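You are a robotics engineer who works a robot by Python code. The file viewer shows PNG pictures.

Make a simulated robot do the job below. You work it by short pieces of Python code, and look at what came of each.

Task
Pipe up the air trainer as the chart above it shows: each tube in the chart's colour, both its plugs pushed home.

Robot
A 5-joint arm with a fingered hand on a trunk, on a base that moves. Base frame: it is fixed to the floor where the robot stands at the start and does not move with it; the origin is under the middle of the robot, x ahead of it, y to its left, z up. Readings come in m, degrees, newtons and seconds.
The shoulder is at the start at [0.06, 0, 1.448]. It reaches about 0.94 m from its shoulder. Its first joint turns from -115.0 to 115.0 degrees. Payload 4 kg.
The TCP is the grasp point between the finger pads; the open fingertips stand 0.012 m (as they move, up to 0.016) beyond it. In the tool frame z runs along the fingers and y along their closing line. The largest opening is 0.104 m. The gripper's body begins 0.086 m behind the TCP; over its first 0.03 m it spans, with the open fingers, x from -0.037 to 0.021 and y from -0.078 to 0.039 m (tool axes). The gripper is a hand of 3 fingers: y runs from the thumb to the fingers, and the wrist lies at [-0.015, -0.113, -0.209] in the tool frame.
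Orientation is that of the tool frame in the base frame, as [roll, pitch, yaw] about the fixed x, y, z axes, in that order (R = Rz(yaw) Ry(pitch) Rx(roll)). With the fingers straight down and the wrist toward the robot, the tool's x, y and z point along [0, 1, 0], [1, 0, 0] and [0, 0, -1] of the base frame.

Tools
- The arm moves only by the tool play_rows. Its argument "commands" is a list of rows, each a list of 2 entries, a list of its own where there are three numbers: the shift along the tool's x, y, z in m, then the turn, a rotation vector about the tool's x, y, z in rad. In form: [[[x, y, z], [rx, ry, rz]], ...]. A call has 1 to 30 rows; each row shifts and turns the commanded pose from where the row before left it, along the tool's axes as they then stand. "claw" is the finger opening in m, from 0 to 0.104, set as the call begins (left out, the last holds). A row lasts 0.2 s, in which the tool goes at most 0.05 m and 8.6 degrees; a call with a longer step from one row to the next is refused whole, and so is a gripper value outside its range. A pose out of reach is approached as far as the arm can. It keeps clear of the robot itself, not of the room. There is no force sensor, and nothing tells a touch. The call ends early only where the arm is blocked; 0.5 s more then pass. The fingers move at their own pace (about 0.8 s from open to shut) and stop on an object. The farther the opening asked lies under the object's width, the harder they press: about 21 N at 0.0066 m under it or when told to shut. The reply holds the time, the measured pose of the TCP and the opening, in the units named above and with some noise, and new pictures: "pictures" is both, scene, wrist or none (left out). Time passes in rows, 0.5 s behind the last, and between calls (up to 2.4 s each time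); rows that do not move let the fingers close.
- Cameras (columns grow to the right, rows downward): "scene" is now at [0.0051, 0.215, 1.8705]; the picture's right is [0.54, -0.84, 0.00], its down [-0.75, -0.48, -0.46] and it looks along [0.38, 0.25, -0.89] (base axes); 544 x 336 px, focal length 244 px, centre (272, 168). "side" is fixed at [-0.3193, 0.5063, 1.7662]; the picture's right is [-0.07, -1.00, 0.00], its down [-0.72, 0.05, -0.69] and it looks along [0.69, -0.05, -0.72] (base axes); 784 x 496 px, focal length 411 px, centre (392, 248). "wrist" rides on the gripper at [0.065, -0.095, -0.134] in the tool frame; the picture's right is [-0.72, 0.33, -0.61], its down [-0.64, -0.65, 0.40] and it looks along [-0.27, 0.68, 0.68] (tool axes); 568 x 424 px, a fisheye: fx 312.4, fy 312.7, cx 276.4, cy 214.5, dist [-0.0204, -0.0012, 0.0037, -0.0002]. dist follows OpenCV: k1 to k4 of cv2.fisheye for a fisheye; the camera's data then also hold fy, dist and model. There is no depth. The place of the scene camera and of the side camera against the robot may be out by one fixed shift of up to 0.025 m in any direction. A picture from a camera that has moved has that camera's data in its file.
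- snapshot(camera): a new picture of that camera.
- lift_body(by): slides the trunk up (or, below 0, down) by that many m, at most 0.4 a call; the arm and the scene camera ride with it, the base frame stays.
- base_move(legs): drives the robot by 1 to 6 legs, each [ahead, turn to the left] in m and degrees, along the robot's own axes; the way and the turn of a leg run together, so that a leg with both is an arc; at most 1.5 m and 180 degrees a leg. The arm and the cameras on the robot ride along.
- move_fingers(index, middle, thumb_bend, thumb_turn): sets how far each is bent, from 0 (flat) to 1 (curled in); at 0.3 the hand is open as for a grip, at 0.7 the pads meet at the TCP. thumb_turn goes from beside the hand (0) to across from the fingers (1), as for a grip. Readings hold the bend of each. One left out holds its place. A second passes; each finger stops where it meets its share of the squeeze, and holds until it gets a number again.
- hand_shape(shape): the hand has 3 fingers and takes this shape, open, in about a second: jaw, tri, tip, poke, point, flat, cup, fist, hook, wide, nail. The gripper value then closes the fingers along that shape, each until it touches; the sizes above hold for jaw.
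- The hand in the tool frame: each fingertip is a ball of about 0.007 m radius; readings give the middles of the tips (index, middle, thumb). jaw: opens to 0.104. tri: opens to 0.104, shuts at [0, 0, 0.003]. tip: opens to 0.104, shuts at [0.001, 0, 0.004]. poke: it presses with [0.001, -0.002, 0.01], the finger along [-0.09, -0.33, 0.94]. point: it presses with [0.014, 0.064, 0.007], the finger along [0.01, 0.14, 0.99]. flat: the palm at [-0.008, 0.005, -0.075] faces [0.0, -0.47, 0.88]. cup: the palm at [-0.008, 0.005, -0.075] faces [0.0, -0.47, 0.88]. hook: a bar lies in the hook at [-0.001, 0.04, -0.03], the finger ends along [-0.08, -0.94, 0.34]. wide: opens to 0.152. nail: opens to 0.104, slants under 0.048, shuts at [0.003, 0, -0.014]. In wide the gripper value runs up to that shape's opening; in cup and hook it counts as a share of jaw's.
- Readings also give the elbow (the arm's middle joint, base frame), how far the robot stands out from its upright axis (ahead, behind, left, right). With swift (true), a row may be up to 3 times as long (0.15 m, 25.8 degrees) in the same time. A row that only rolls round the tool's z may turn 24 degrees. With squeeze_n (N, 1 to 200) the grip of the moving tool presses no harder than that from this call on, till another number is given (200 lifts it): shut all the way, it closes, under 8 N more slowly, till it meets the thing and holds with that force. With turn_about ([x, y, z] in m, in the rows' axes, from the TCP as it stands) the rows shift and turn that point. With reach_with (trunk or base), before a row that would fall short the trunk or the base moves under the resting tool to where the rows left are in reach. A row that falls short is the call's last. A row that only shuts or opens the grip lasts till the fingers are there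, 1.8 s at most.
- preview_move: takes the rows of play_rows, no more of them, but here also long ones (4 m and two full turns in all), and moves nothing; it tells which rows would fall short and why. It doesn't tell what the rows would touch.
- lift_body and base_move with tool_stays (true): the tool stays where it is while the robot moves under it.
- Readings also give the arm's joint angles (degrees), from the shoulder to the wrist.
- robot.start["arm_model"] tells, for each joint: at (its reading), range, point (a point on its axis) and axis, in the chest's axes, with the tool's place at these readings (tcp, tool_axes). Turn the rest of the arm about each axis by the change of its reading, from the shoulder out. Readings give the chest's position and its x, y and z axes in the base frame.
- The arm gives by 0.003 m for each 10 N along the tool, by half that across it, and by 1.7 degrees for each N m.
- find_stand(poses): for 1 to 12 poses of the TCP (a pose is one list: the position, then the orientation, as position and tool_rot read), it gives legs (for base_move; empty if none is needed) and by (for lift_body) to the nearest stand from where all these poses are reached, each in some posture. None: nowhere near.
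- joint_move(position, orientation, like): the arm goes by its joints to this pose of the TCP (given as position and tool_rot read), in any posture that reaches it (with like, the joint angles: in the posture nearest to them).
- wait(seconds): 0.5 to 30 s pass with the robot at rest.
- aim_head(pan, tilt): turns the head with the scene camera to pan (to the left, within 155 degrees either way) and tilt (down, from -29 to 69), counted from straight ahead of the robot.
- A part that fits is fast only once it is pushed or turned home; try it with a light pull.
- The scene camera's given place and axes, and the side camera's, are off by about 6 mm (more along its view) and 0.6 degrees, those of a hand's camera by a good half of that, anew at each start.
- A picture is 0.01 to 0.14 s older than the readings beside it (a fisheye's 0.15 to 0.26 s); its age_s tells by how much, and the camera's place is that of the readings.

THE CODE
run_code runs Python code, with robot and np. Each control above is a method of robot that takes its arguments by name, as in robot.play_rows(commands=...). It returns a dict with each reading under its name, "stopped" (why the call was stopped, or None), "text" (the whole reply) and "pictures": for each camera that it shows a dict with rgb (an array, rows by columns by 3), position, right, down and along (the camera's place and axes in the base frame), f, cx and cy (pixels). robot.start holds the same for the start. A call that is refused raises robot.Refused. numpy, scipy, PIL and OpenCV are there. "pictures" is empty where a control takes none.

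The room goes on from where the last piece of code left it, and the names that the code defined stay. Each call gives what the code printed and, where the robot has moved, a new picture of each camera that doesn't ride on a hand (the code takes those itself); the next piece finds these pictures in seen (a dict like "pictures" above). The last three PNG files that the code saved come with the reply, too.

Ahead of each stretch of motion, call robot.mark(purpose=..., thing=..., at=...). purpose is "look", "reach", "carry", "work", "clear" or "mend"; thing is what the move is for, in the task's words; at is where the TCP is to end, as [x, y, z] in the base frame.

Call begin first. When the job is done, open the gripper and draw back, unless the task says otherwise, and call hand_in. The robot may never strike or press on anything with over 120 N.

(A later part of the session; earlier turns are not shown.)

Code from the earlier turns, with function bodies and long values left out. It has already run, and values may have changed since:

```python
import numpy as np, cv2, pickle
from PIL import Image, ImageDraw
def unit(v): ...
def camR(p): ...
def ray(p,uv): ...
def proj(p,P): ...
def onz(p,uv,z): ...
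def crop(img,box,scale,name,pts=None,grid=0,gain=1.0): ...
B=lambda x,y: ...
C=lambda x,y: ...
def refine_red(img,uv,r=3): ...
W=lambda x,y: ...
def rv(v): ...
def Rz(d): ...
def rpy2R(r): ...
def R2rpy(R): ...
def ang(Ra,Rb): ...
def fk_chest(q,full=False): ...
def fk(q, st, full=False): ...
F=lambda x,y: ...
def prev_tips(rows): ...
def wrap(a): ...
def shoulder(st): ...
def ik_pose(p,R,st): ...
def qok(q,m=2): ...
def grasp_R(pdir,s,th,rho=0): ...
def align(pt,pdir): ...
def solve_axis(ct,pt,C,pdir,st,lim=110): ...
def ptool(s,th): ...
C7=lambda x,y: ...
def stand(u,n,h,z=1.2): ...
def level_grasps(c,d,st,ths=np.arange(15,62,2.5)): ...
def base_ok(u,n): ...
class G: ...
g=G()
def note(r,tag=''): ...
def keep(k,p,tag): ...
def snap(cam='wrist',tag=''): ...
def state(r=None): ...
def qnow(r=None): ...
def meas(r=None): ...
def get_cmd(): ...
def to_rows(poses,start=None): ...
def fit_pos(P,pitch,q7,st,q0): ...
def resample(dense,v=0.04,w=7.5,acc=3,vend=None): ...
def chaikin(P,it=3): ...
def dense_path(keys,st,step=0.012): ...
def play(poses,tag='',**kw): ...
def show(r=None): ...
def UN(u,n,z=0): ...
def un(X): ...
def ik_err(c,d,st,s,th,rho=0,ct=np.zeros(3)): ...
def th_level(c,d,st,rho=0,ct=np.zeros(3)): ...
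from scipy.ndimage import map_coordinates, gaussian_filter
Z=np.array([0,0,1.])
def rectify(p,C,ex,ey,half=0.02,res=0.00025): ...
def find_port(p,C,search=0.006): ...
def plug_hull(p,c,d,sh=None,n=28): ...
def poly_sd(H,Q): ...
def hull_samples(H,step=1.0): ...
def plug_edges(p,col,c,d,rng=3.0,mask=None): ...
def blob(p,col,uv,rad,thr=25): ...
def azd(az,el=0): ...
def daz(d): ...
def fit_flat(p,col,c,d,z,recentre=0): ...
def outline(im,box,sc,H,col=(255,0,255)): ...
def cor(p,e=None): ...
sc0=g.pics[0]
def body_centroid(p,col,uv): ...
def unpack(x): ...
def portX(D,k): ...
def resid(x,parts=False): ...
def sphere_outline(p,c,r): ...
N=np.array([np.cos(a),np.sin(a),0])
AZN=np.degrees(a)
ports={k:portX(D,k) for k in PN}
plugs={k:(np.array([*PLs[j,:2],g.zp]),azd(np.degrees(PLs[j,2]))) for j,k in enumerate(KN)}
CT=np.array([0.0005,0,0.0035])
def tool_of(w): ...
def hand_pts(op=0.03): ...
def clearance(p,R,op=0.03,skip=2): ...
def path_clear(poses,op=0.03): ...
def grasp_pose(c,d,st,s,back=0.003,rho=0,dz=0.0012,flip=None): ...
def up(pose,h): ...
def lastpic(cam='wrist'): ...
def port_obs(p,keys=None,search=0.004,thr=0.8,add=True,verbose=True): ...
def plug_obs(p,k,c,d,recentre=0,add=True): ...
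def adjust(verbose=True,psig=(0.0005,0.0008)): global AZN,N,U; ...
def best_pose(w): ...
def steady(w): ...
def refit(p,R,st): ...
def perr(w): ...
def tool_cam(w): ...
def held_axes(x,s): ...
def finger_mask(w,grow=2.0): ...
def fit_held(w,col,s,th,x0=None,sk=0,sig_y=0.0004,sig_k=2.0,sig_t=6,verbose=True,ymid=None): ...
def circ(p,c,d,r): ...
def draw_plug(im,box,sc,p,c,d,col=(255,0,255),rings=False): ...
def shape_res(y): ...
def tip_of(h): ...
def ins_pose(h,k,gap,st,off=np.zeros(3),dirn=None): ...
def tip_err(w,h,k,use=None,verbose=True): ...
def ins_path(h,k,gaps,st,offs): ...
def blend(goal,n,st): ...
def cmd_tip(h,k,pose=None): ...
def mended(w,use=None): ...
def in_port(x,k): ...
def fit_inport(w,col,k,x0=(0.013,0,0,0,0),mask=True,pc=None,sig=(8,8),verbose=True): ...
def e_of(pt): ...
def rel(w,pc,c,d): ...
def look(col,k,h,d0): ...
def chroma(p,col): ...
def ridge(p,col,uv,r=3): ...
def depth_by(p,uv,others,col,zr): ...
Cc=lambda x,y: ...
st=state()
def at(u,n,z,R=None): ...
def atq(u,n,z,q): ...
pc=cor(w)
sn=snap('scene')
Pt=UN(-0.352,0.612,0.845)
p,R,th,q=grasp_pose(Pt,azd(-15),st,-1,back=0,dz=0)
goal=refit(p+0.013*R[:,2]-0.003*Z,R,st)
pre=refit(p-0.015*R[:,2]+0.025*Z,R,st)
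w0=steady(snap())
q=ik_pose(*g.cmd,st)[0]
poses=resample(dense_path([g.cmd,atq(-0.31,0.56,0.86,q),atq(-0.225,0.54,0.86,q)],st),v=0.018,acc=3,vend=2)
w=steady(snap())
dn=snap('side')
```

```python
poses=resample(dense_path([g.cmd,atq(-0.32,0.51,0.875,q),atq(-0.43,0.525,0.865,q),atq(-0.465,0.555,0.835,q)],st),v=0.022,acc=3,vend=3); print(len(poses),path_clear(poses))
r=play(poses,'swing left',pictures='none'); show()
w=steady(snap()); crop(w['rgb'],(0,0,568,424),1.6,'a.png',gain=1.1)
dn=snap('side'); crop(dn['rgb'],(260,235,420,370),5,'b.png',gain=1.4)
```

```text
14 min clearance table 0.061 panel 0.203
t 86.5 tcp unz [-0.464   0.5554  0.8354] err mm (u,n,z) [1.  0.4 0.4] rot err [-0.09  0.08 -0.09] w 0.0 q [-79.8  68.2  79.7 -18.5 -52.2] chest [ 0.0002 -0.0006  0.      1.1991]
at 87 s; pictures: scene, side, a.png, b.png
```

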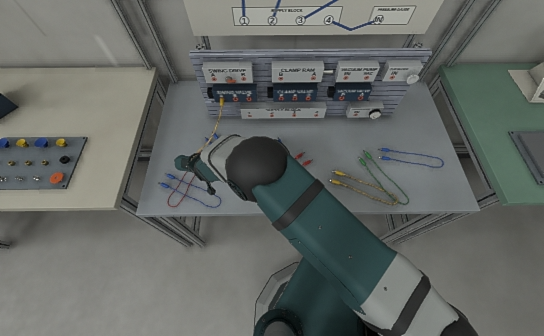

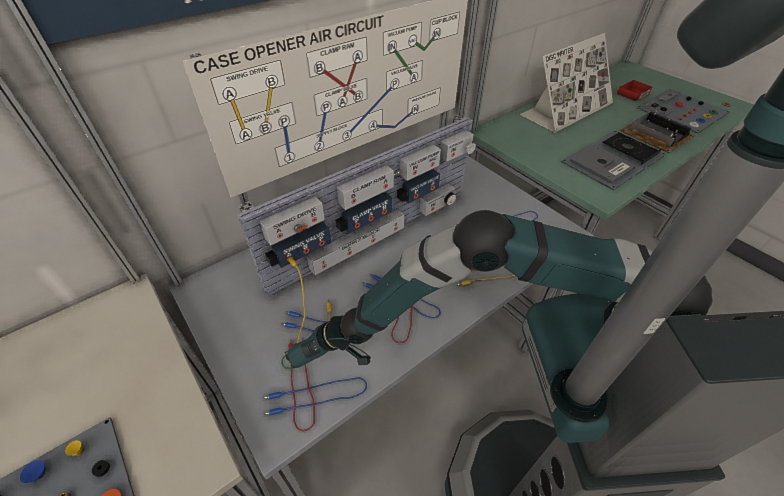

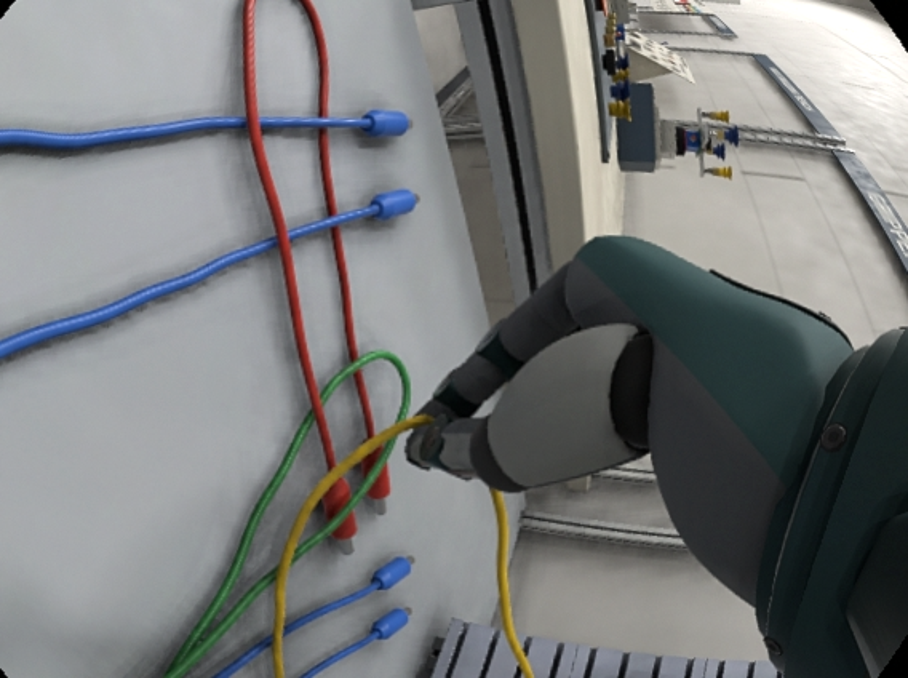

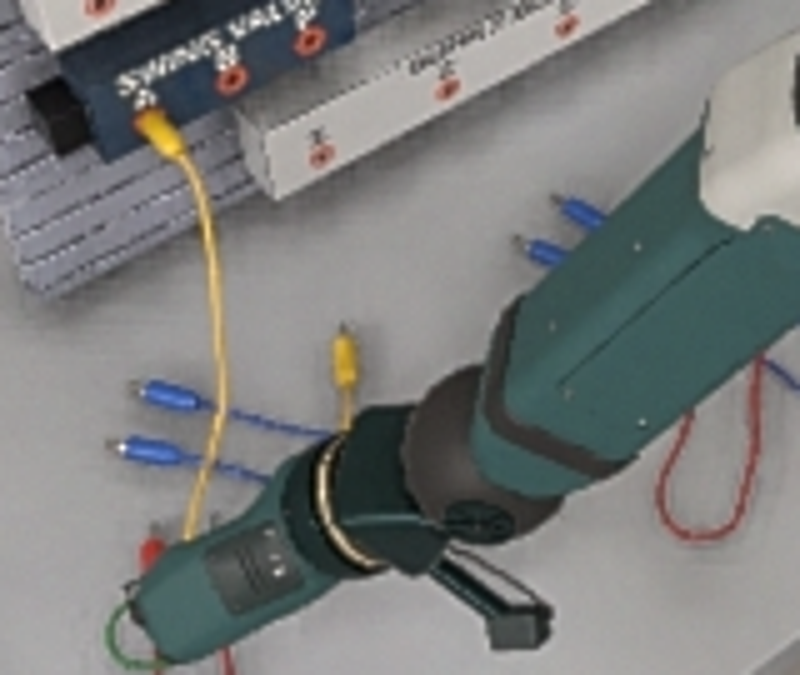

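```python
Rc=g.cmd[1]; k0=refit(g.cmd[0]-0.025*Rc[:,2],Rc,st); k1=atq(-0.43,0.53,0.92,q)
robot.mark(purpose='clear',thing='yellow tube',at=[float(v) for v in k1[0]])
poses=[g.cmd]*2+resample(dense_path([g.cmd,k0,refit(g.cmd[0]-0.05*Rc[:,2]+0.02*Z,Rc,st),k1],st),v=0.022,acc=2,vend=2); print(len(poses))
r=play(poses,'off tube',claw=0.03,pictures='none'); show()
w=steady(snap()); pc=cor(w); dn=snap('side')
r_=plug_obs(w,'Y1d',UN(-0.31,0.68,g.zp),azd(-35),recentre=30,add=False)
im=crop(w['rgb'],(0,0,568,424),1.6,None); draw_plug(im,(0,0),1.6,pc,r_[0],r_[1]); im.save('a.png')
crop(dn['rgb'],(260,235,400,370),5,'b.png',gain=1.4)
```

```text
8
t 89.2 tcp unz [-0.4281  0.5304  0.9241] err mm (u,n,z) [1.9 0.4 4.1] rot err [-0.02 -0.22  0.09] w 0.0302 q [-79.3  51.3  97.4 -19.5 -52.6] chest [ 0.0002 -0.0006  0.      1.1991]
  pic 68 Y1d [-0.3347  0.6414  0.7868] az -52.4 n 75 rms 0.50
at 89 s; pictures: scene, side, a.png, b.png
```

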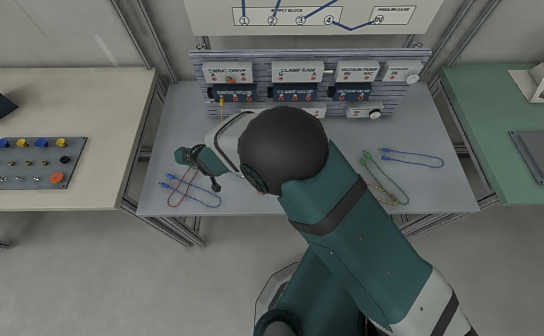

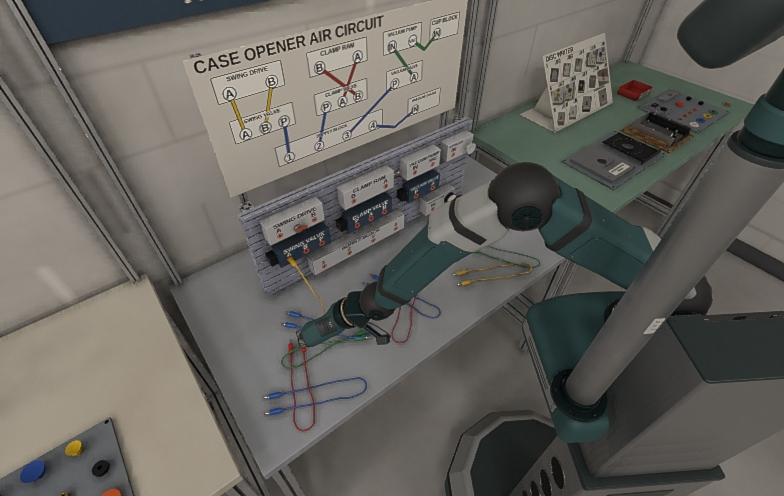

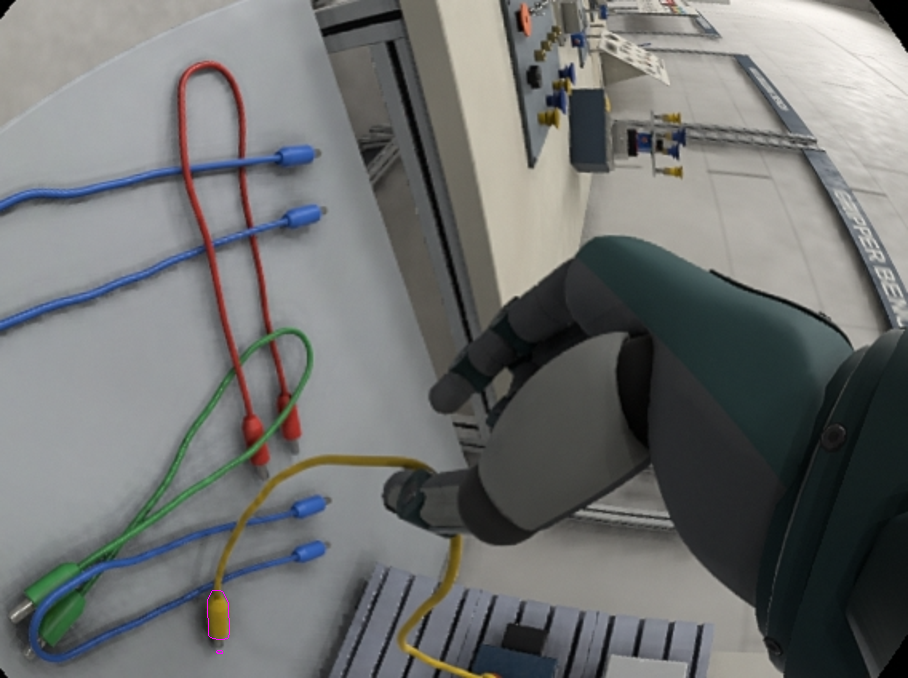

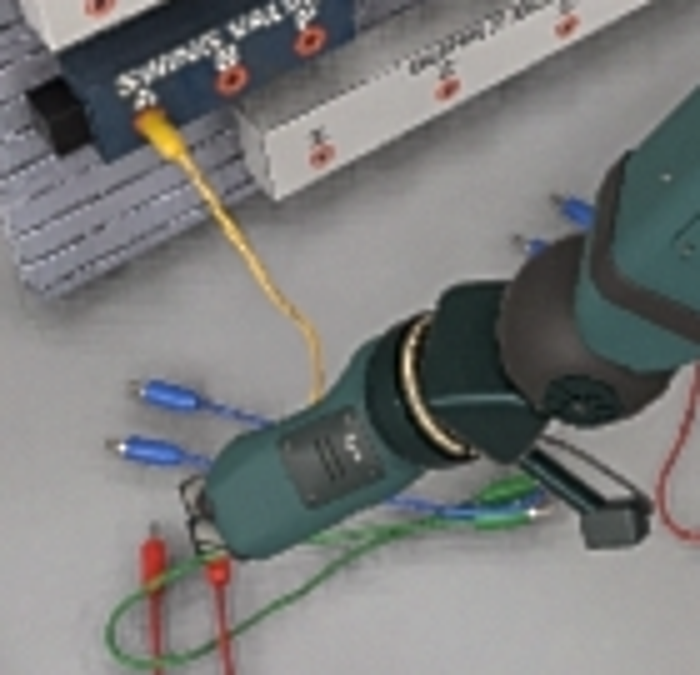

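```python
robot.mark(purpose='mend',thing='yellow tube, off the thumb',at=[float(v) for v in UN(-0.425,0.545,0.835)])
poses=resample(dense_path([g.cmd,atq(-0.435,0.548,0.835,q)],st),v=0.022,acc=2,vend=2); print(len(poses),path_clear(poses,0.08))
r=play(poses,'lower tube',pictures='none')
r=play([g.cmd],'open wide',claw=0.085,pictures='none'); show()
w=steady(snap()); crop(w['rgb'],(0,0,568,424),1.6,'a.png')
```

```text
5 min clearance table 0.061 panel 0.206
t 91.8 tcp unz [-0.4341  0.5465  0.8363] err mm (u,n,z) [ 0.9 -1.5  1.3] rot err [-0.2  -0.21  0.35] w 0.0853 q [-78.7  65.1  87.2 -23.  -52.7] chest [ 0.0002 -0.0006  0.      1.1991]
at 92 s; pictures: scene, side, a.png
```

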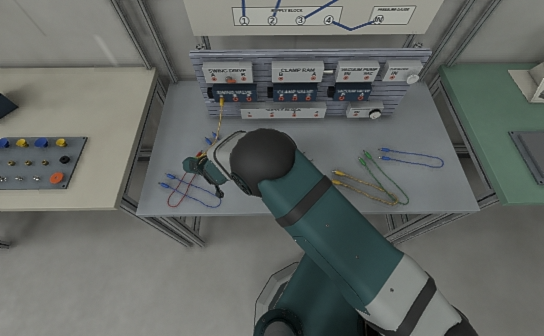

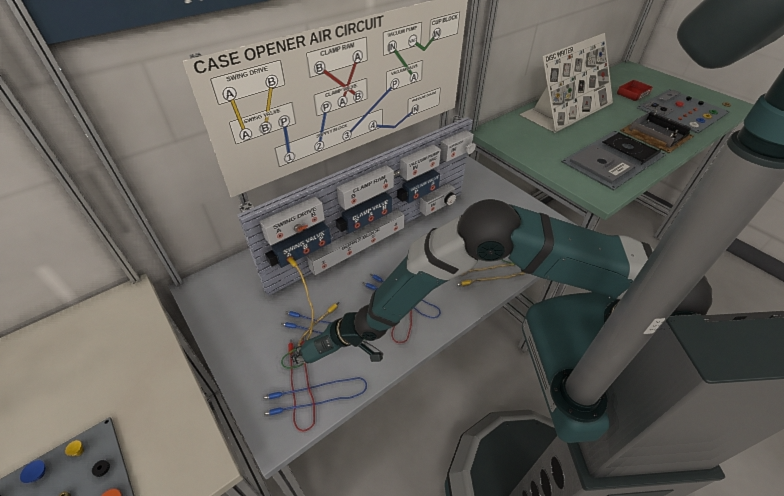

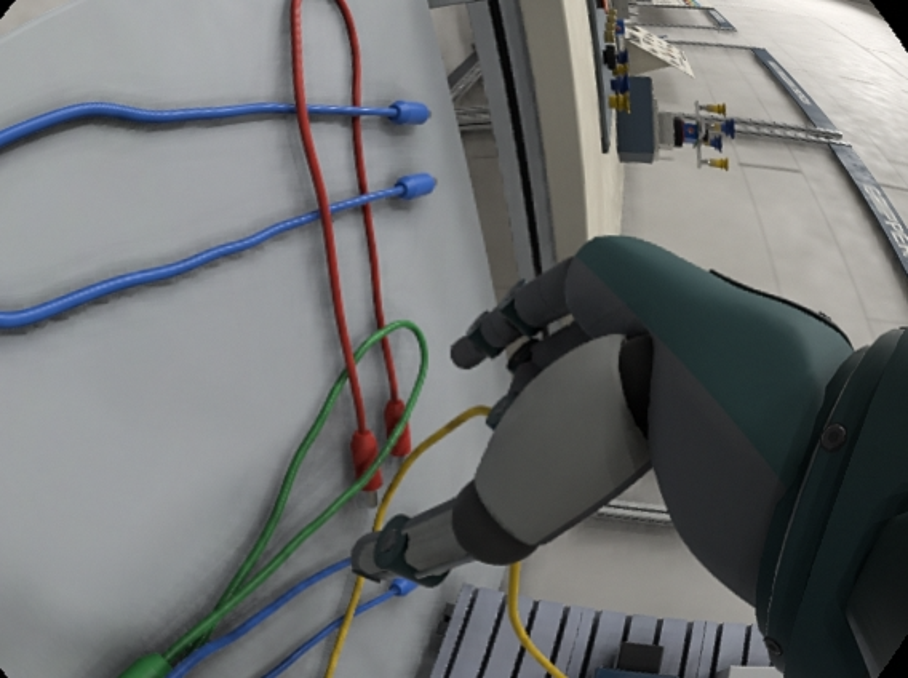

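```python
robot.mark(purpose='clear',thing='yellow tube',at=[float(v) for v in UN(-0.33,0.47,1.0)])
poses=resample(dense_path([g.cmd,atq(-0.445,0.50,0.87,q),atq(-0.40,0.47,0.97,q),atq(-0.30,0.47,1.0,q)],st),v=0.035,acc=3,vend=3); print(len(poses),path_clear(poses,0.08))
r=play(poses,'back off',pictures='none'); show()
w=steady(snap()); pc=cor(w); dn=snap('side'); sn=snap('scene')
crop(w['rgb'],(0,0,400,424),2.4,'a.png',grid=50); crop(dn['rgb'],(250,235,420,400),6,'b.png',gain=1.4,grid=20)
```

```text
10 min clearance table 0.067 panel 0.215
t 94.3 tcp unz [-0.2998  0.4703  1.0029] err mm (u,n,z) [0.2 0.3 2.9] rot err [ 0.11 -0.16  0.09] w 0.0854 q [-74.2  27.6 127.3 -25.8 -52.6] chest [ 0.0002 -0.0006  0.      1.1991]
at 94 s; pictures: scene, side, a.png, b.png
```

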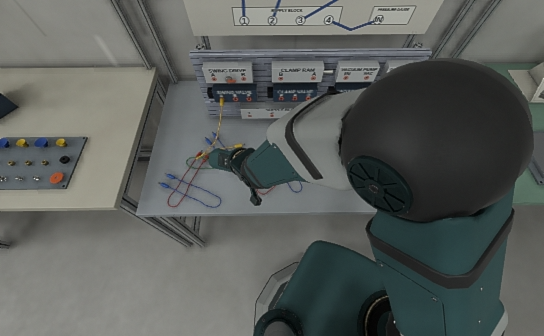

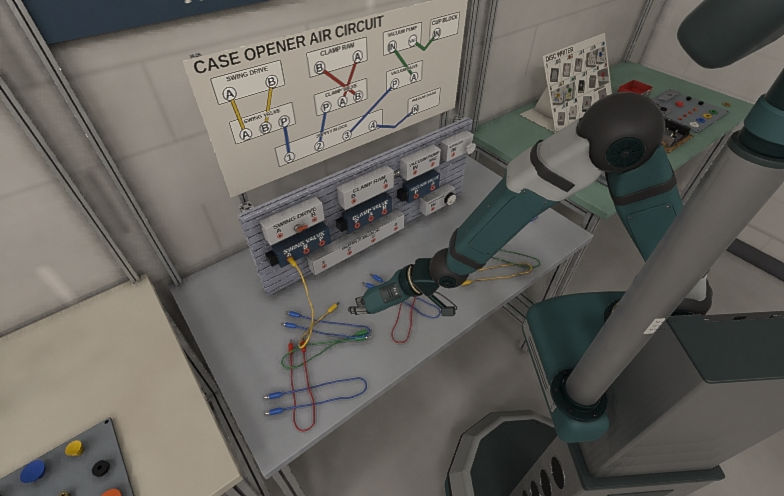

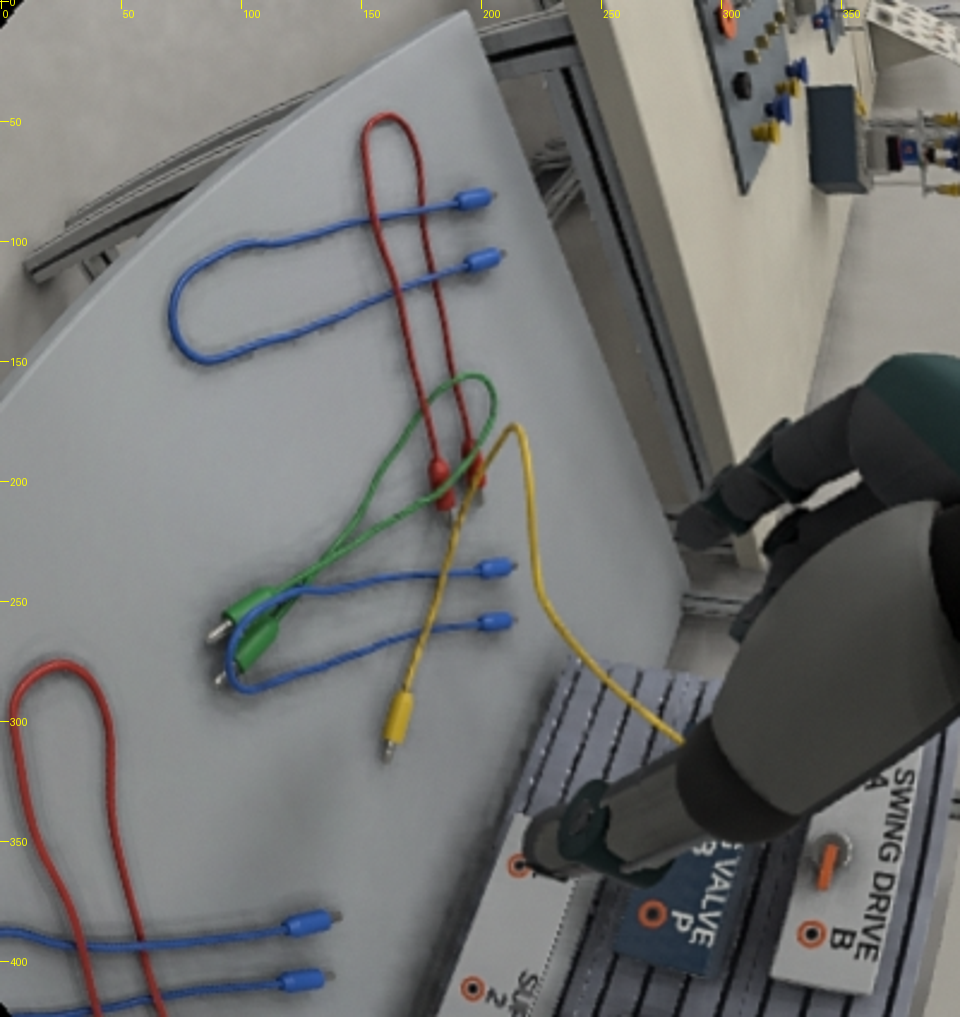

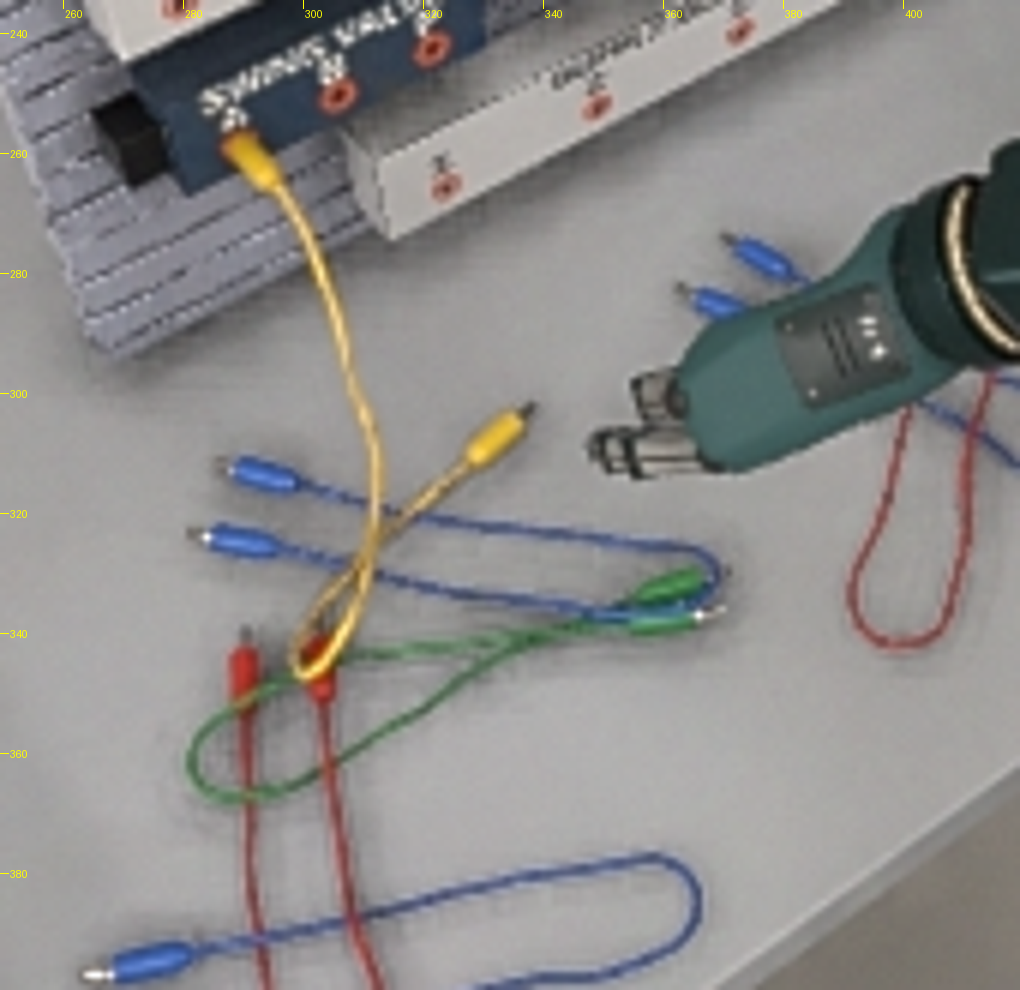

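```python
s4=open('lib4.py').read()
for k_,uv,az in [('Y1d',(166,298),-68),('B1a',(205,259),40),('B1b',(205,236),45),('B2a',(201,108),65),('B2b',(196,83),65),('R1a',(197,194),-25),('R1b',(183,203),-28),('B3a',(128,384),25),('B3b',(126,408),17)]:
    r_=plug_obs(w,k_,onz(pc,uv,g.zp),azd(az),add=False)
    r2=fit_flat(cor(dn),k_[0],r_[0],r_[1],g.zp)
    if r2: print('      side',un(r2[0]),round(daz(r2[1]),1),round(r2[3],2))
    plugs[k_]=r_[:2]
print([ (k_,un(onz(pc,uv,g.zp))) for k_,uv in (('G1 near',(104,253)),('G1 far',(106,268)))])
for u0,n0,h0 in [(-0.476,0.03,-50),(-0.45,0.04,-45)]:
    s_=stand(u0,n0,h0); print(un(shoulder(s_)))
    for k_ in ('Y1d','B1a','B1b','B2a','B2b','B3a','B3b','R1a'): print('  ',k_,[(a,round(b),np.round(q_)) for a,b,q_ in th_level(*plugs[k_],s_)])
```

```text
pic 71 Y1d [-0.3152  0.6553  0.7868] az -75.5 n 59 rms 0.17
      side [-0.3156  0.6545  0.7868] -76.8 0.26
  pic 71 B1a [-0.4148  0.7026  0.7868] az 35.9 n 40 rms 0.22
      side [-0.4156  0.7035  0.7868] 34.7 0.28
  pic 71 B1b [-0.4408  0.6763  0.7868] az 40.7 n 41 rms 0.23
      side [-0.4415  0.6769  0.7868] 40.4 0.27
  pic 71 B2a [-0.5664  0.5196  0.7868] az 66.5 n 43 rms 0.16
      side [-0.5674  0.5197  0.7868] 65.7 0.22
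  pic 71 B2b [-0.5821  0.4829  0.7868] az 66.5 n 44 rms 0.17
      side [-0.5836  0.4832  0.7868] 66.3 0.21
  pic 71 R1a [-0.473   0.6126  0.7868] az -23.6 n 38 rms 0.72
      side [-0.4739  0.6128  0.7868] -32.9 0.35
  pic 71 R1b [-0.4429  0.5974  0.7868] az -27.9 n 51 rms 0.44
      side [-0.4438  0.5975  0.7868] -21.3 0.44
  pic 71 B3a [-0.1839  0.6551  0.7868] az 25.7 n 53 rms 0.15
      side [-0.184   0.6557  0.7868] 34.5 0.42
  pic 71 B3b [-0.1487  0.6683  0.7868] az 17.3 n 51 rms 0.21
      side [-0.1495  0.668   0.7868] 16.6 0.33
[('G1 near', array([-0.3094,  0.5237,  0.7868])), ('G1 far', array([-0.2977,  0.5366,  0.7868]))]
[-0.43    0.0686  1.2   ]
   Y1d [(-1, 21, array([-39.,  64.,  97., -23., -32.]))]
   B1a [(1, 61, array([-45.,  80.,  94., -61.,  72.]))]
   B1b [(1, 53, array([-47.,  75., 101., -57.,  66.]))]
   B2a [(1, 33, array([-62.,  65., 124., -57.,  47.]))]
   B2b [(1, 37, array([-65.,  68., 129., -67.,  52.]))]
   B3a [(1, 36, array([-24.,  70.,  94., -35.,  51.]))]
   B3b [(1, 47, array([-22.,  75.,  90., -42.,  61.]))]
   R1a []
[-0.4076  0.0824  1.2   ]
   Y1d [(-1, 19, array([-36.,  63., 101., -25., -30.]))]
   B1a [(1, 70, array([-42.,  84.,  94., -72.,  78.]))]
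   B1b [(1, 60, array([-45.,  78., 102., -66.,  71.]))]
   B2a [(1, 37, array([-60.,  67., 125., -63.,  52.]))]
   B2b [(1, 43, array([-64.,  71., 129., -74.,  57.]))]
   B3a [(1, 38, array([-20.,  70.,  99., -40.,  53.]))]
   B3b [(1, 50, array([-18.,  75.,  95., -49.,  63.]))]
   R1a []
at 94 s; pictures: none, as the robot has not moved
```

```python
for uv in [(201,252),(212,252),(366,250),(378,251)]: print(un(onz(cor(sc0),uv,0)))
for uv in [(164,231),(436,229)]: print(un(onz(cor(sc0),uv,g.zp-0.0065)))
for u0,n0,h0 in [(-0.565,0.01,-50),(-0.55,0.02,-30),(-0.535,0.05,-30)]:
    s_=stand(u0,n0,h0); print(un(shoulder(s_)))
    print([(k_,[(a,round(b)) for a,b,q_ in th_level(*plugs[k_],s_)]) for k_ in ('Y1d','B1a','B1b','B2a','B2b','B3a','B3b')])
    for k_,sg in (('SD_A',-1),('S1',1),('SV_P',1),('S2',1),('CV_P',1),('S3',1)):
        L=solve_axis(CT,ptool(sg,42),ports[k_]-0.003*N,N,s_); print('  ',k_,[(round(o[0]),np.round(o[3]),clearance(o[1],o[2],0.012)[2:]) for o in L[:1]])
```

```text
[-0.7015  0.4066  0.    ]
[-0.6212  0.4056  0.    ]
[0.5071 0.405  0.    ]
[0.5937 0.3968 0.    ]
[-0.6606  0.3751  0.7803]
[0.544  0.3683 0.7803]
[-0.519   0.0486  1.2   ]
[('Y1d', [(-1, 28)]), ('B1a', [(1, 42)]), ('B1b', [(1, 37)]), ('B2a', [(1, 21)]), ('B2b', [(1, 23)]), ('B3a', [(1, 29)]), ('B3b', [(1, 37)])]
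   SD_A [(-51, array([ -42.,   48.,   78.,   22., -128.]), (np.float64(0.002), 7))]
   S1 [(31, array([-28.,  73.,  64.,   7.,  92.]), (np.float64(0.009), 3))]
   SV_P [(30, array([-28.,  61.,  71.,  12.,  92.]), (np.float64(0.009), 3))]
   S2 [(26, array([-22.,  80.,  51.,  12.,  84.]), (np.float64(0.009), 3))]
   CV_P [(24, array([-20.,  70.,  54.,  18.,  82.]), (np.float64(0.009), 3))]
   S3 [(20, array([-16.,  95.,  21.,  24.,  77.]), (np.float64(0.009), 3))]
[-0.52   0.072  1.2  ]
[('Y1d', [(-1, 29)]), ('B1a', [(1, 41)]), ('B1b', [(1, 37)]), ('B2a', [(1, 21)]), ('B2b', [(1, 23)]), ('B3a', [(1, 27)]), ('B3b', [(1, 36)])]
   SD_A [(-51, array([ -21.,   44.,   84.,   18., -129.]), (np.float64(0.002), 7))]
   S1 [(30, array([-7., 70., 72.,  3., 91.]), (np.float64(0.009), 3))]
   SV_P [(30, array([-7., 58., 78.,  8., 91.]), (np.float64(0.009), 3))]
   S2 [(25, array([-1., 76., 60.,  6., 83.]), (np.float64(0.009), 3))]
   CV_P [(23, array([ 1., 66., 62., 13., 80.]), (np.float64(0.009), 3))]
   S3 [(19, array([ 5., 85., 41., 14., 76.]), (np.float64(0.009), 3))]
[-0.505  0.102  1.2  ]
[('Y1d', [(-1, 28)]), ('B1a', [(1, 43)]), ('B1b', [(1, 38)]), ('B2a', [(1, 23)]), ('B2b', [(1, 26)]), ('B3a', [(1, 27)]), ('B3b', [(1, 35)])]
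   SD_A [(-50, array([ -22.,   40.,   93.,   15., -128.]), (np.float64(0.002), 7))]
   S1 [(30, array([-7., 66., 82., -3., 91.]), (np.float64(0.009), 3))]
   SV_P [(30, array([-7., 54., 87.,  4., 91.]), (np.float64(0.009), 3))]
   S2 [(25, array([-1., 71., 72., -0., 83.]), (np.float64(0.009), 3))]
   CV_P [(22, array([ 2., 60., 74.,  7., 80.]), (np.float64(0.009), 3))]
   S3 [(19, array([ 5., 77., 58.,  4., 76.]), (np.float64(0.009), 3))]
at 94 s; pictures: none, as the robot has not moved
```

```python
src=r'''
def stand(u,n,h,z=1.2):
    X=UN(u,n); return np.array([X[0],X[1],AZN+h,z])
def base_now():
    s=state(); return un(np.array([s[0],s[1],0]))[:2],wrap(s[2]-AZN)
def legs_to(u,n,h,reverse=None):
    (u0,n0),h0=base_now(); du,dn_=u-u0,n-n0; L=np.hypot(du,dn_); a=np.degrees(np.arctan2(-du,dn_))
    opts=[(abs(wrap(a-h0))+abs(wrap(h-a)),a,L),(abs(wrap(a+180-h0))+abs(wrap(h-a-180)),a+180,-L)]
    _,a,L=min(opts) if reverse is None else opts[int(reverse)]
    return [[float(x),float(y)] for x,y in ([0,wrap(a-h0)],[L,0],[0,wrap(h-a)]) if abs(x)>0.003 or abs(y)>0.7]
def drive(legs,tag='drive'):
    r=note(robot.base_move(legs=legs),tag); g.cmd=get_cmd(); print('base',*base_now(),'shoulder',un(shoulder(state())),'tcp',un(g.cmd[0])); return r
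def aim(X):
    p=lastpic('scene'); v=X-p['position']; s=state()
    return note(robot.aim_head(pan=float(wrap(np.degrees(np.arctan2(v[1],v[0]))-s[2])),tilt=float(min(69,np.degrees(np.arctan2(-v[2],np.hypot(v[0],v[1])))))),'aim')
def atq(u,n,z,q): 
    st=state(); return fk(fit_pos(UN(u,n,z),q[1]+q[2]+q[3],q[4],st,q),st)
def e_of(pt): 
    e=unit(np.cross(pt,[0,1,0])); return e if e[2]<0 else -e
def rel(w,pc,c,d,verbose=True):
    tc=tool_cam(w); Rw=camR(tc)@camR(pc).T; ct=tc['position']+Rw@(c-pc['position']); dt=Rw@d
    if verbose: print('in tool: along %.1f up %.1f y %.1f tilt %.1f skew %.1f'%(1e3*(ct-CT)@dt,1e3*(ct-CT)@e_of(dt),1e3*ct[1],np.degrees(np.arctan2(dt[2],abs(dt[0]))),np.degrees(np.arcsin(dt[1]))))
    return ct,dt
def mark(purpose,thing,at): robot.mark(purpose=purpose,thing=thing,at=[round(float(v),4) for v in at])
'''
open('lib13.py','w').write(src); exec(src)
legs=legs_to(-0.565,0.035,-70,reverse=True); print(legs)
mark('reach','yellow tube, second plug',plugs['Y1d'][0])
r=drive(legs); print(r['text'][:900])
aim(UN(-0.33,0.62,0.8)); 
```

```text
[[0.0, -59.761859204045834], [-0.5667021008850428, 0.0], [0.0, 23.55786048220125]]
base [-0.566   0.0369] -70.3714071005206 shoulder [-0.5095  0.057   1.2   ] tcp [-0.5252  0.5922  1.0024]
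clock: 101.5
position: [0.1993, 0.7658, 1.0025]
tool_rot: [-179.6, 37.8, 167.0]
grip_width: 0.0854
shape: tip
bend: [0.37, 0.93, 0.38, 0.98]
fingertips: [[0.0004, 0.0489, 0.004], [-0.0093, -0.0033, -0.0472], [0.0, -0.051, 0.0032]]
joint angles: [-74.1, 27.6, 0.0, 127.2, 0.0, -25.5, -52.5]
elbow: [-0.0854, 0.5686, 1.4821]
trunk travel left (down, up): [-0.712, 0.278]
robot x, y, heading: [-0.2831, 0.4884, -36.6]
stands out: [0.286, 0.286, 0.567, 0.326]
chest position: [-0.2842, 0.4909, 1.2]
chest axes: [[0.8031, -0.5959, -0.0002], [0.5959, 0.8031, -0.0001], [0.0002, 0.0, 1.0]]
head pan, tilt: [32.9, 62.8]
at 102 s; pictures: scene, side
```

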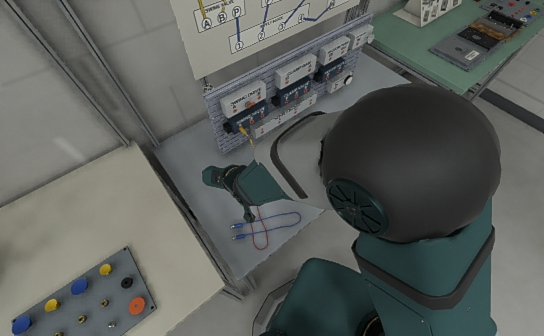

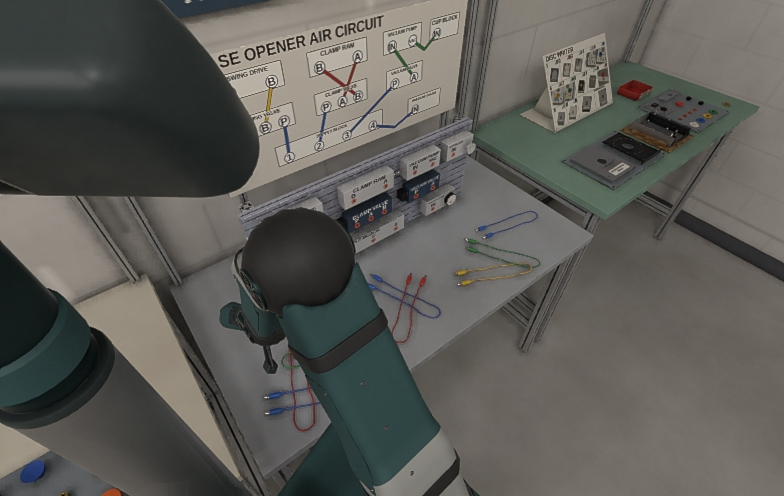

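```python
src=r'''
class J: pass
def view(w,pts_hulls=(),box=(0,0,568,424),sc=1.6,name='a.png',gain=1.15,pc=None,grid=0):
    pc=pc or cor(w); im=crop(w['rgb'],box,sc,None,gain=gain,grid=grid)
    for c,d in pts_hulls: draw_plug(im,box,sc,pc,c,d)
    if name: im.save(name)
    return im
def approach(j,vias=(),h=0.04,op=0.024,v=0.045,hold=0):
    """flow to h over the plug j.c, j.d; picture; refit"""
    st=state(); p,R,j.th,q=grasp_pose(j.c,j.d,st,j.s,back=j.back,rho=j.rho,dz=0.0013); print('tilt %.1f'%j.th,'q',np.round(q),'clear',clearance(p,R,op))
    mark('reach',j.name,p); q0=ik_pose(*g.cmd,st)[0]; keys=[g.cmd]
    for u,n,z,f in vias: keys.append(atq(u,n,z,q0+f*(q-q0)))
    keys+=[up((p,R),h+0.035),up((p,R),h)]
    poses=[g.cmd]*hold+resample(dense_path(keys,st),v=v,w=8,acc=2.5,vend=5); print(len(poses),path_clear(poses,op))
    play(poses,'over '+j.name,claw=op,pictures='none'); return refind(j)
def refind(j,recentre=10):
    w=steady(snap(tag=j.name)); j.w=w; print(perr(w)); pc=mended(w); j.pc=pc
    print('ports seen',pc.get('seen'),'shift',np.round(1e3*un(pc['position']-cor(w)['position']),1))
    r=fit_flat(pc,j.col,j.c,j.d,g.zp,recentre)
    if r is not None:
        print('plug',un(r[0]),'az %.1f n %d rms %.2f; moved mm'%(daz(r[1]),len(r[2]),r[3]),np.round(1e3*un(r[0]-j.c),1),'deg %.1f'%wrap(daz(r[1])-daz(j.d))); j.fit=r
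        view(w,[r[:2]],pc=pc)
    else: print('plug not found'); j.fit=None; view(w)
    return w
def new_job(name,col,k,c,d,s,back=0.003,rho=0):
    j=J(); j.name,j.col,j.k,j.c,j.d,j.s,j.back,j.rho=name,col,k,np.array(c),np.array(d),s,back,rho; return j
'''
open('lib14.py','w').write(src); exec(src)
j=new_job('yellow tube, second plug','Y','SD_A',*plugs['Y1d'],-1)
w=approach(j,vias=[(-0.40,0.63,0.99,0.6),(-0.31,0.655,0.95,1)],h=0.045)
```

```text
tilt 27.1 q [-54.  66.  93. -24. -40.] clear (np.float64(0.019), 3, np.float64(0.052), 6)
11 min clearance table 0.064 panel 0.051
pic 76 off cmd mm [ 1.1 -0.1  0. ] deg [-0.13  0.09 -0.15]
ports seen ['SD_A', 'CV_A', 'S3'] shift [-1.7  0.5 -0.3]
plug [-0.3154  0.6549  0.7868] az -76.2 n 113 rms 0.27; moved mm [-0.2 -0.4  0. ] deg -0.7
at 105 s; pictures: scene, side, a.png
```

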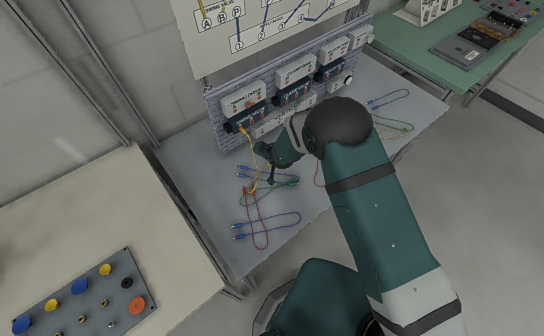

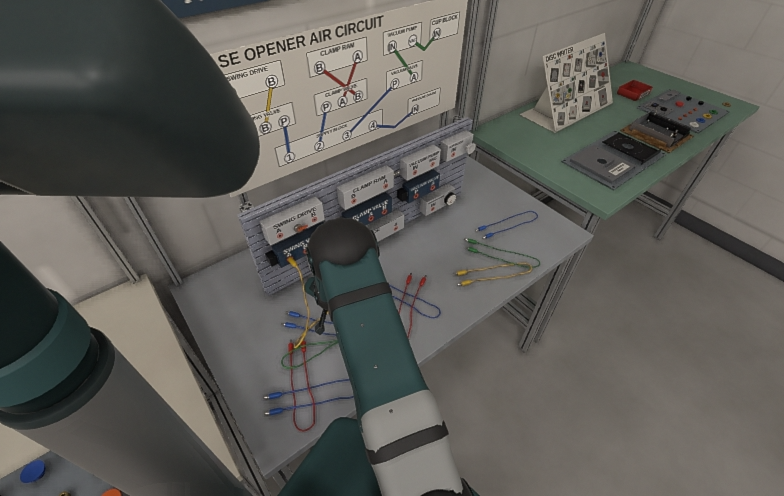

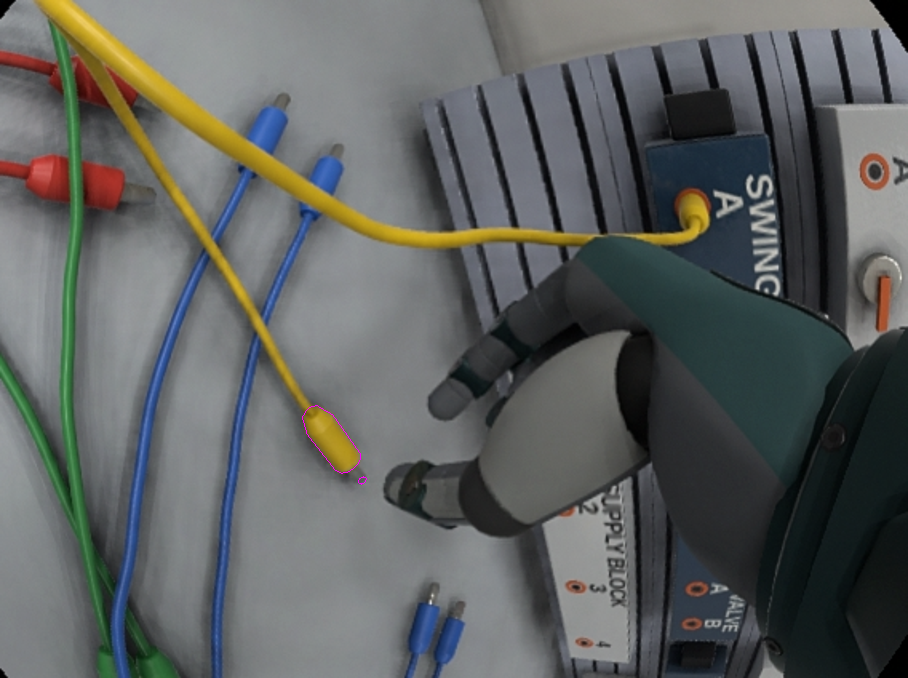

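```python
src=r'''
def descend(j,press=0.0008):
    st=state()
    if j.fit is not None:
        j.c=0.4*j.c+0.6*j.fit[0] if np.linalg.norm(j.c-j.fit[0])<0.003 else j.fit[0]; j.d=unit(0.3*j.d+0.7*j.fit[1]) if j.d@j.fit[1]>0.997 else j.fit[1]
    p,R,j.th,q=grasp_pose(j.c,j.d,st,j.s,back=j.back,rho=j.rho,dz=0.002-press)
    keys=[g.cmd,up((p,R),0.02),(p,R)] if g.cmd[0][2]-p[2]>0.028 else [g.cmd,(p,R)]
    poses=resample(dense_path(keys,st,0.003),v=0.013,acc=1.5,vend=5)
    play(poses+[poses[-1]],'at '+j.name,pictures='none'); return at_plug(j)
def at_plug(j):
    w=steady(snap(tag=j.name)); j.w=w; pt,Rt=tool_of(w); x=pt+Rt@CT-j.c; print(perr(w),'pinch - plug: along %.1f left %.1f up %.1f'%(1e3*x@j.d,1e3*x@np.cross(Z,j.d),1e3*x[2]))
    view(w,[(j.c,j.d)],box=(170,190,350,350),sc=4.5,gain=1.4); return w
def carry(j,vias=(),gap=0.014,sq=6,v=0.035,lift=0.05):
    st=state(); play([g.cmd],'close '+j.name,claw=0.0,squeeze_n=sq,pictures='none'); print('closed to',g.last['grip_width'])
    pt=ptool(j.s,j.th); j.h=(CT+(j.back-0.001)*pt-0.002*e_of(pt),pt)
    goal=ins_pose(j.h,j.k,gap,st); pre=ins_pose(j.h,j.k,gap+0.03,st); q0=ik_pose(*g.cmd,st)[0]; q1=ik_pose(*goal,st)[0]
    mark('carry',j.name+' to '+j.k,goal[0])
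    keys=[g.cmd,up(g.cmd,lift)]+[atq(u,n,z,q0+f*(q1-q0)) for u,n,z,f in vias]+[pre,goal]
    poses=resample(dense_path(keys,st),v=v,w=8,acc=4,vend=6); print(len(poses),path_clear(poses,0.012))
    play(poses+[poses[-1]],'before '+j.k,pictures='none'); show(); return held_look(j)
def held_look(j,name='a.png'):
    w=steady(snap(tag=j.name)); j.w=w
    x0=np.r_[j.h[0],np.degrees(np.arctan2(j.h[1][2],abs(j.h[1][0]))),0]
    j.x,E=fit_held(w,j.col,j.s,x0[3],x0=x0,ymid=0,sig_y=0.0003); j.n=len(E)
    if j.n>20: j.h=held_axes(j.x,j.s)
    print('in tool: along %.1f up %.1f'%(1e3*(j.h[0]-CT)@j.h[1],1e3*(j.h[0]-CT)@e_of(j.h[1]))); j.e=tip_err(w,j.h,j.k)
    box=(150,190,350,370); im=crop(w['rgb'],box,4,None,gain=1.4); draw_plug(im,box,4,tool_cam(w),*j.h); outline(im,box,4,circ(mended(w),ports[j.k],N,0.00875),(0,255,0)); j.im=im
    if name: im.save(name)
    return w
'''
open('lib15.py','w').write(src); exec(src)
w=descend(j)
```

```text
pic 77 off cmd mm [ 1.1 -0.5  1.7] deg [ 0.23  0.04 -0.11] pinch - plug: along -2.0 left -0.7 up 2.9
at 107 s; pictures: scene, side, a.png
```

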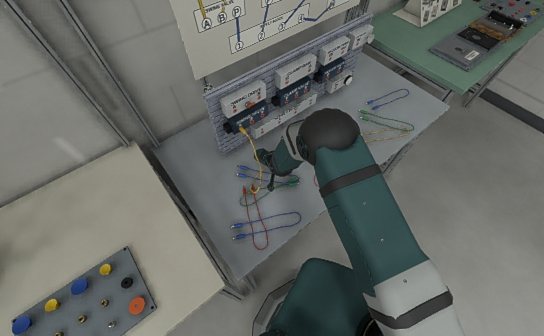

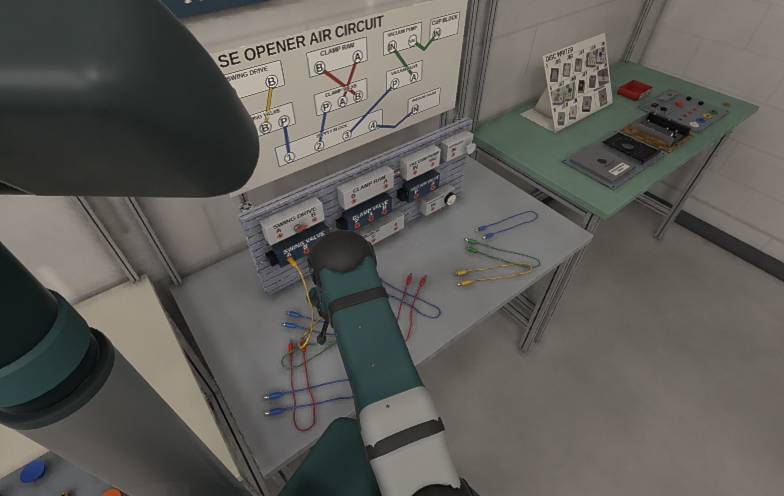

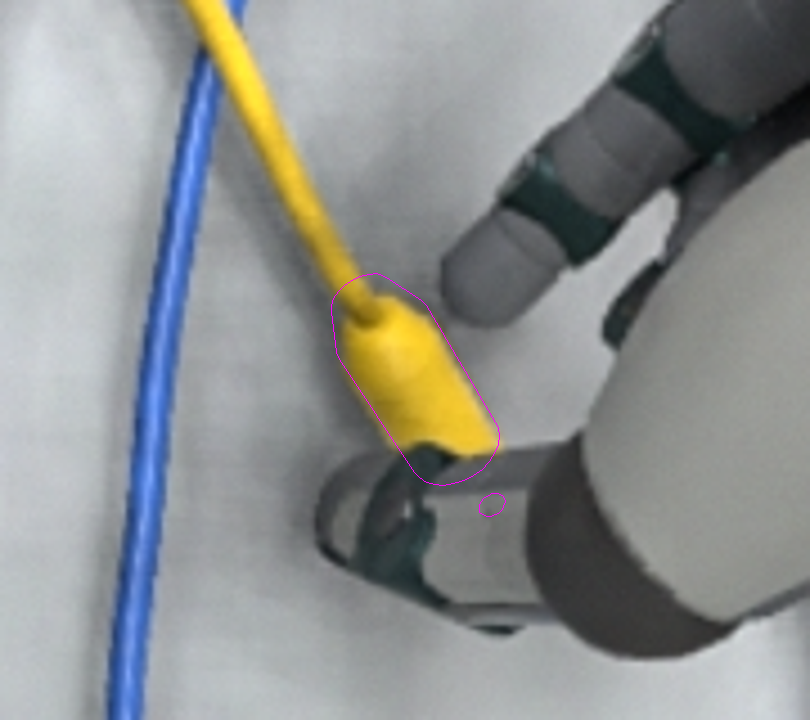

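```python
s15=open('lib15.py').read().replace("def carry(j,vias=(),gap=0.014,sq=6,v=0.035,lift=0.05):","def carry(j,vias=(),gap=0.014,sq=6,v=0.035,lift=0.05,sink=0.0):").replace("play([g.cmd],'close '+j.name","play([up(g.cmd,-sink)],'close '+j.name"); open('lib15.py','w').write(s15); exec(s15)
j.back=0.005
w=carry(j,vias=[(-0.32,0.65,0.95,0.5)],sink=0.0008)
crop(w['rgb'],(0,0,568,424),1.5,'b.png')
```

```text
closed to 0.0058
17 min clearance table 0.026 panel 0.032
t 112.0 tcp unz [-0.3787  0.7182  1.0318] err mm (u,n,z) [ 1.  -0.3 -0.6] rot err [ 0.04  0.12 -0.02] w 0.0048 q [ -62.6   45.4   77.1   36.3 -115.1] chest [ -0.2846   0.4909 -36.6327   1.1995]
held: along 2.6 up -1.6 y 0.1 mm, tilt 22.0 skew 0.9, n 54 rms 0.22, sd [0.4 0.3 0.5 2.4 2. ]
in tool: along 2.8 up -2.0
pic 78 tip-port mm [ -1.9 -14.6   2.7] by readings [ -1.1 -15.4   2. ] cmd [ -2.  -15.2   1.3] az 3.7 el 2.7 ['SD_B', 'SV_B', 'SV_P', 'CV_P', 'S1'] res 0.08
at 112 s; pictures: scene, side, a.png, b.png
```

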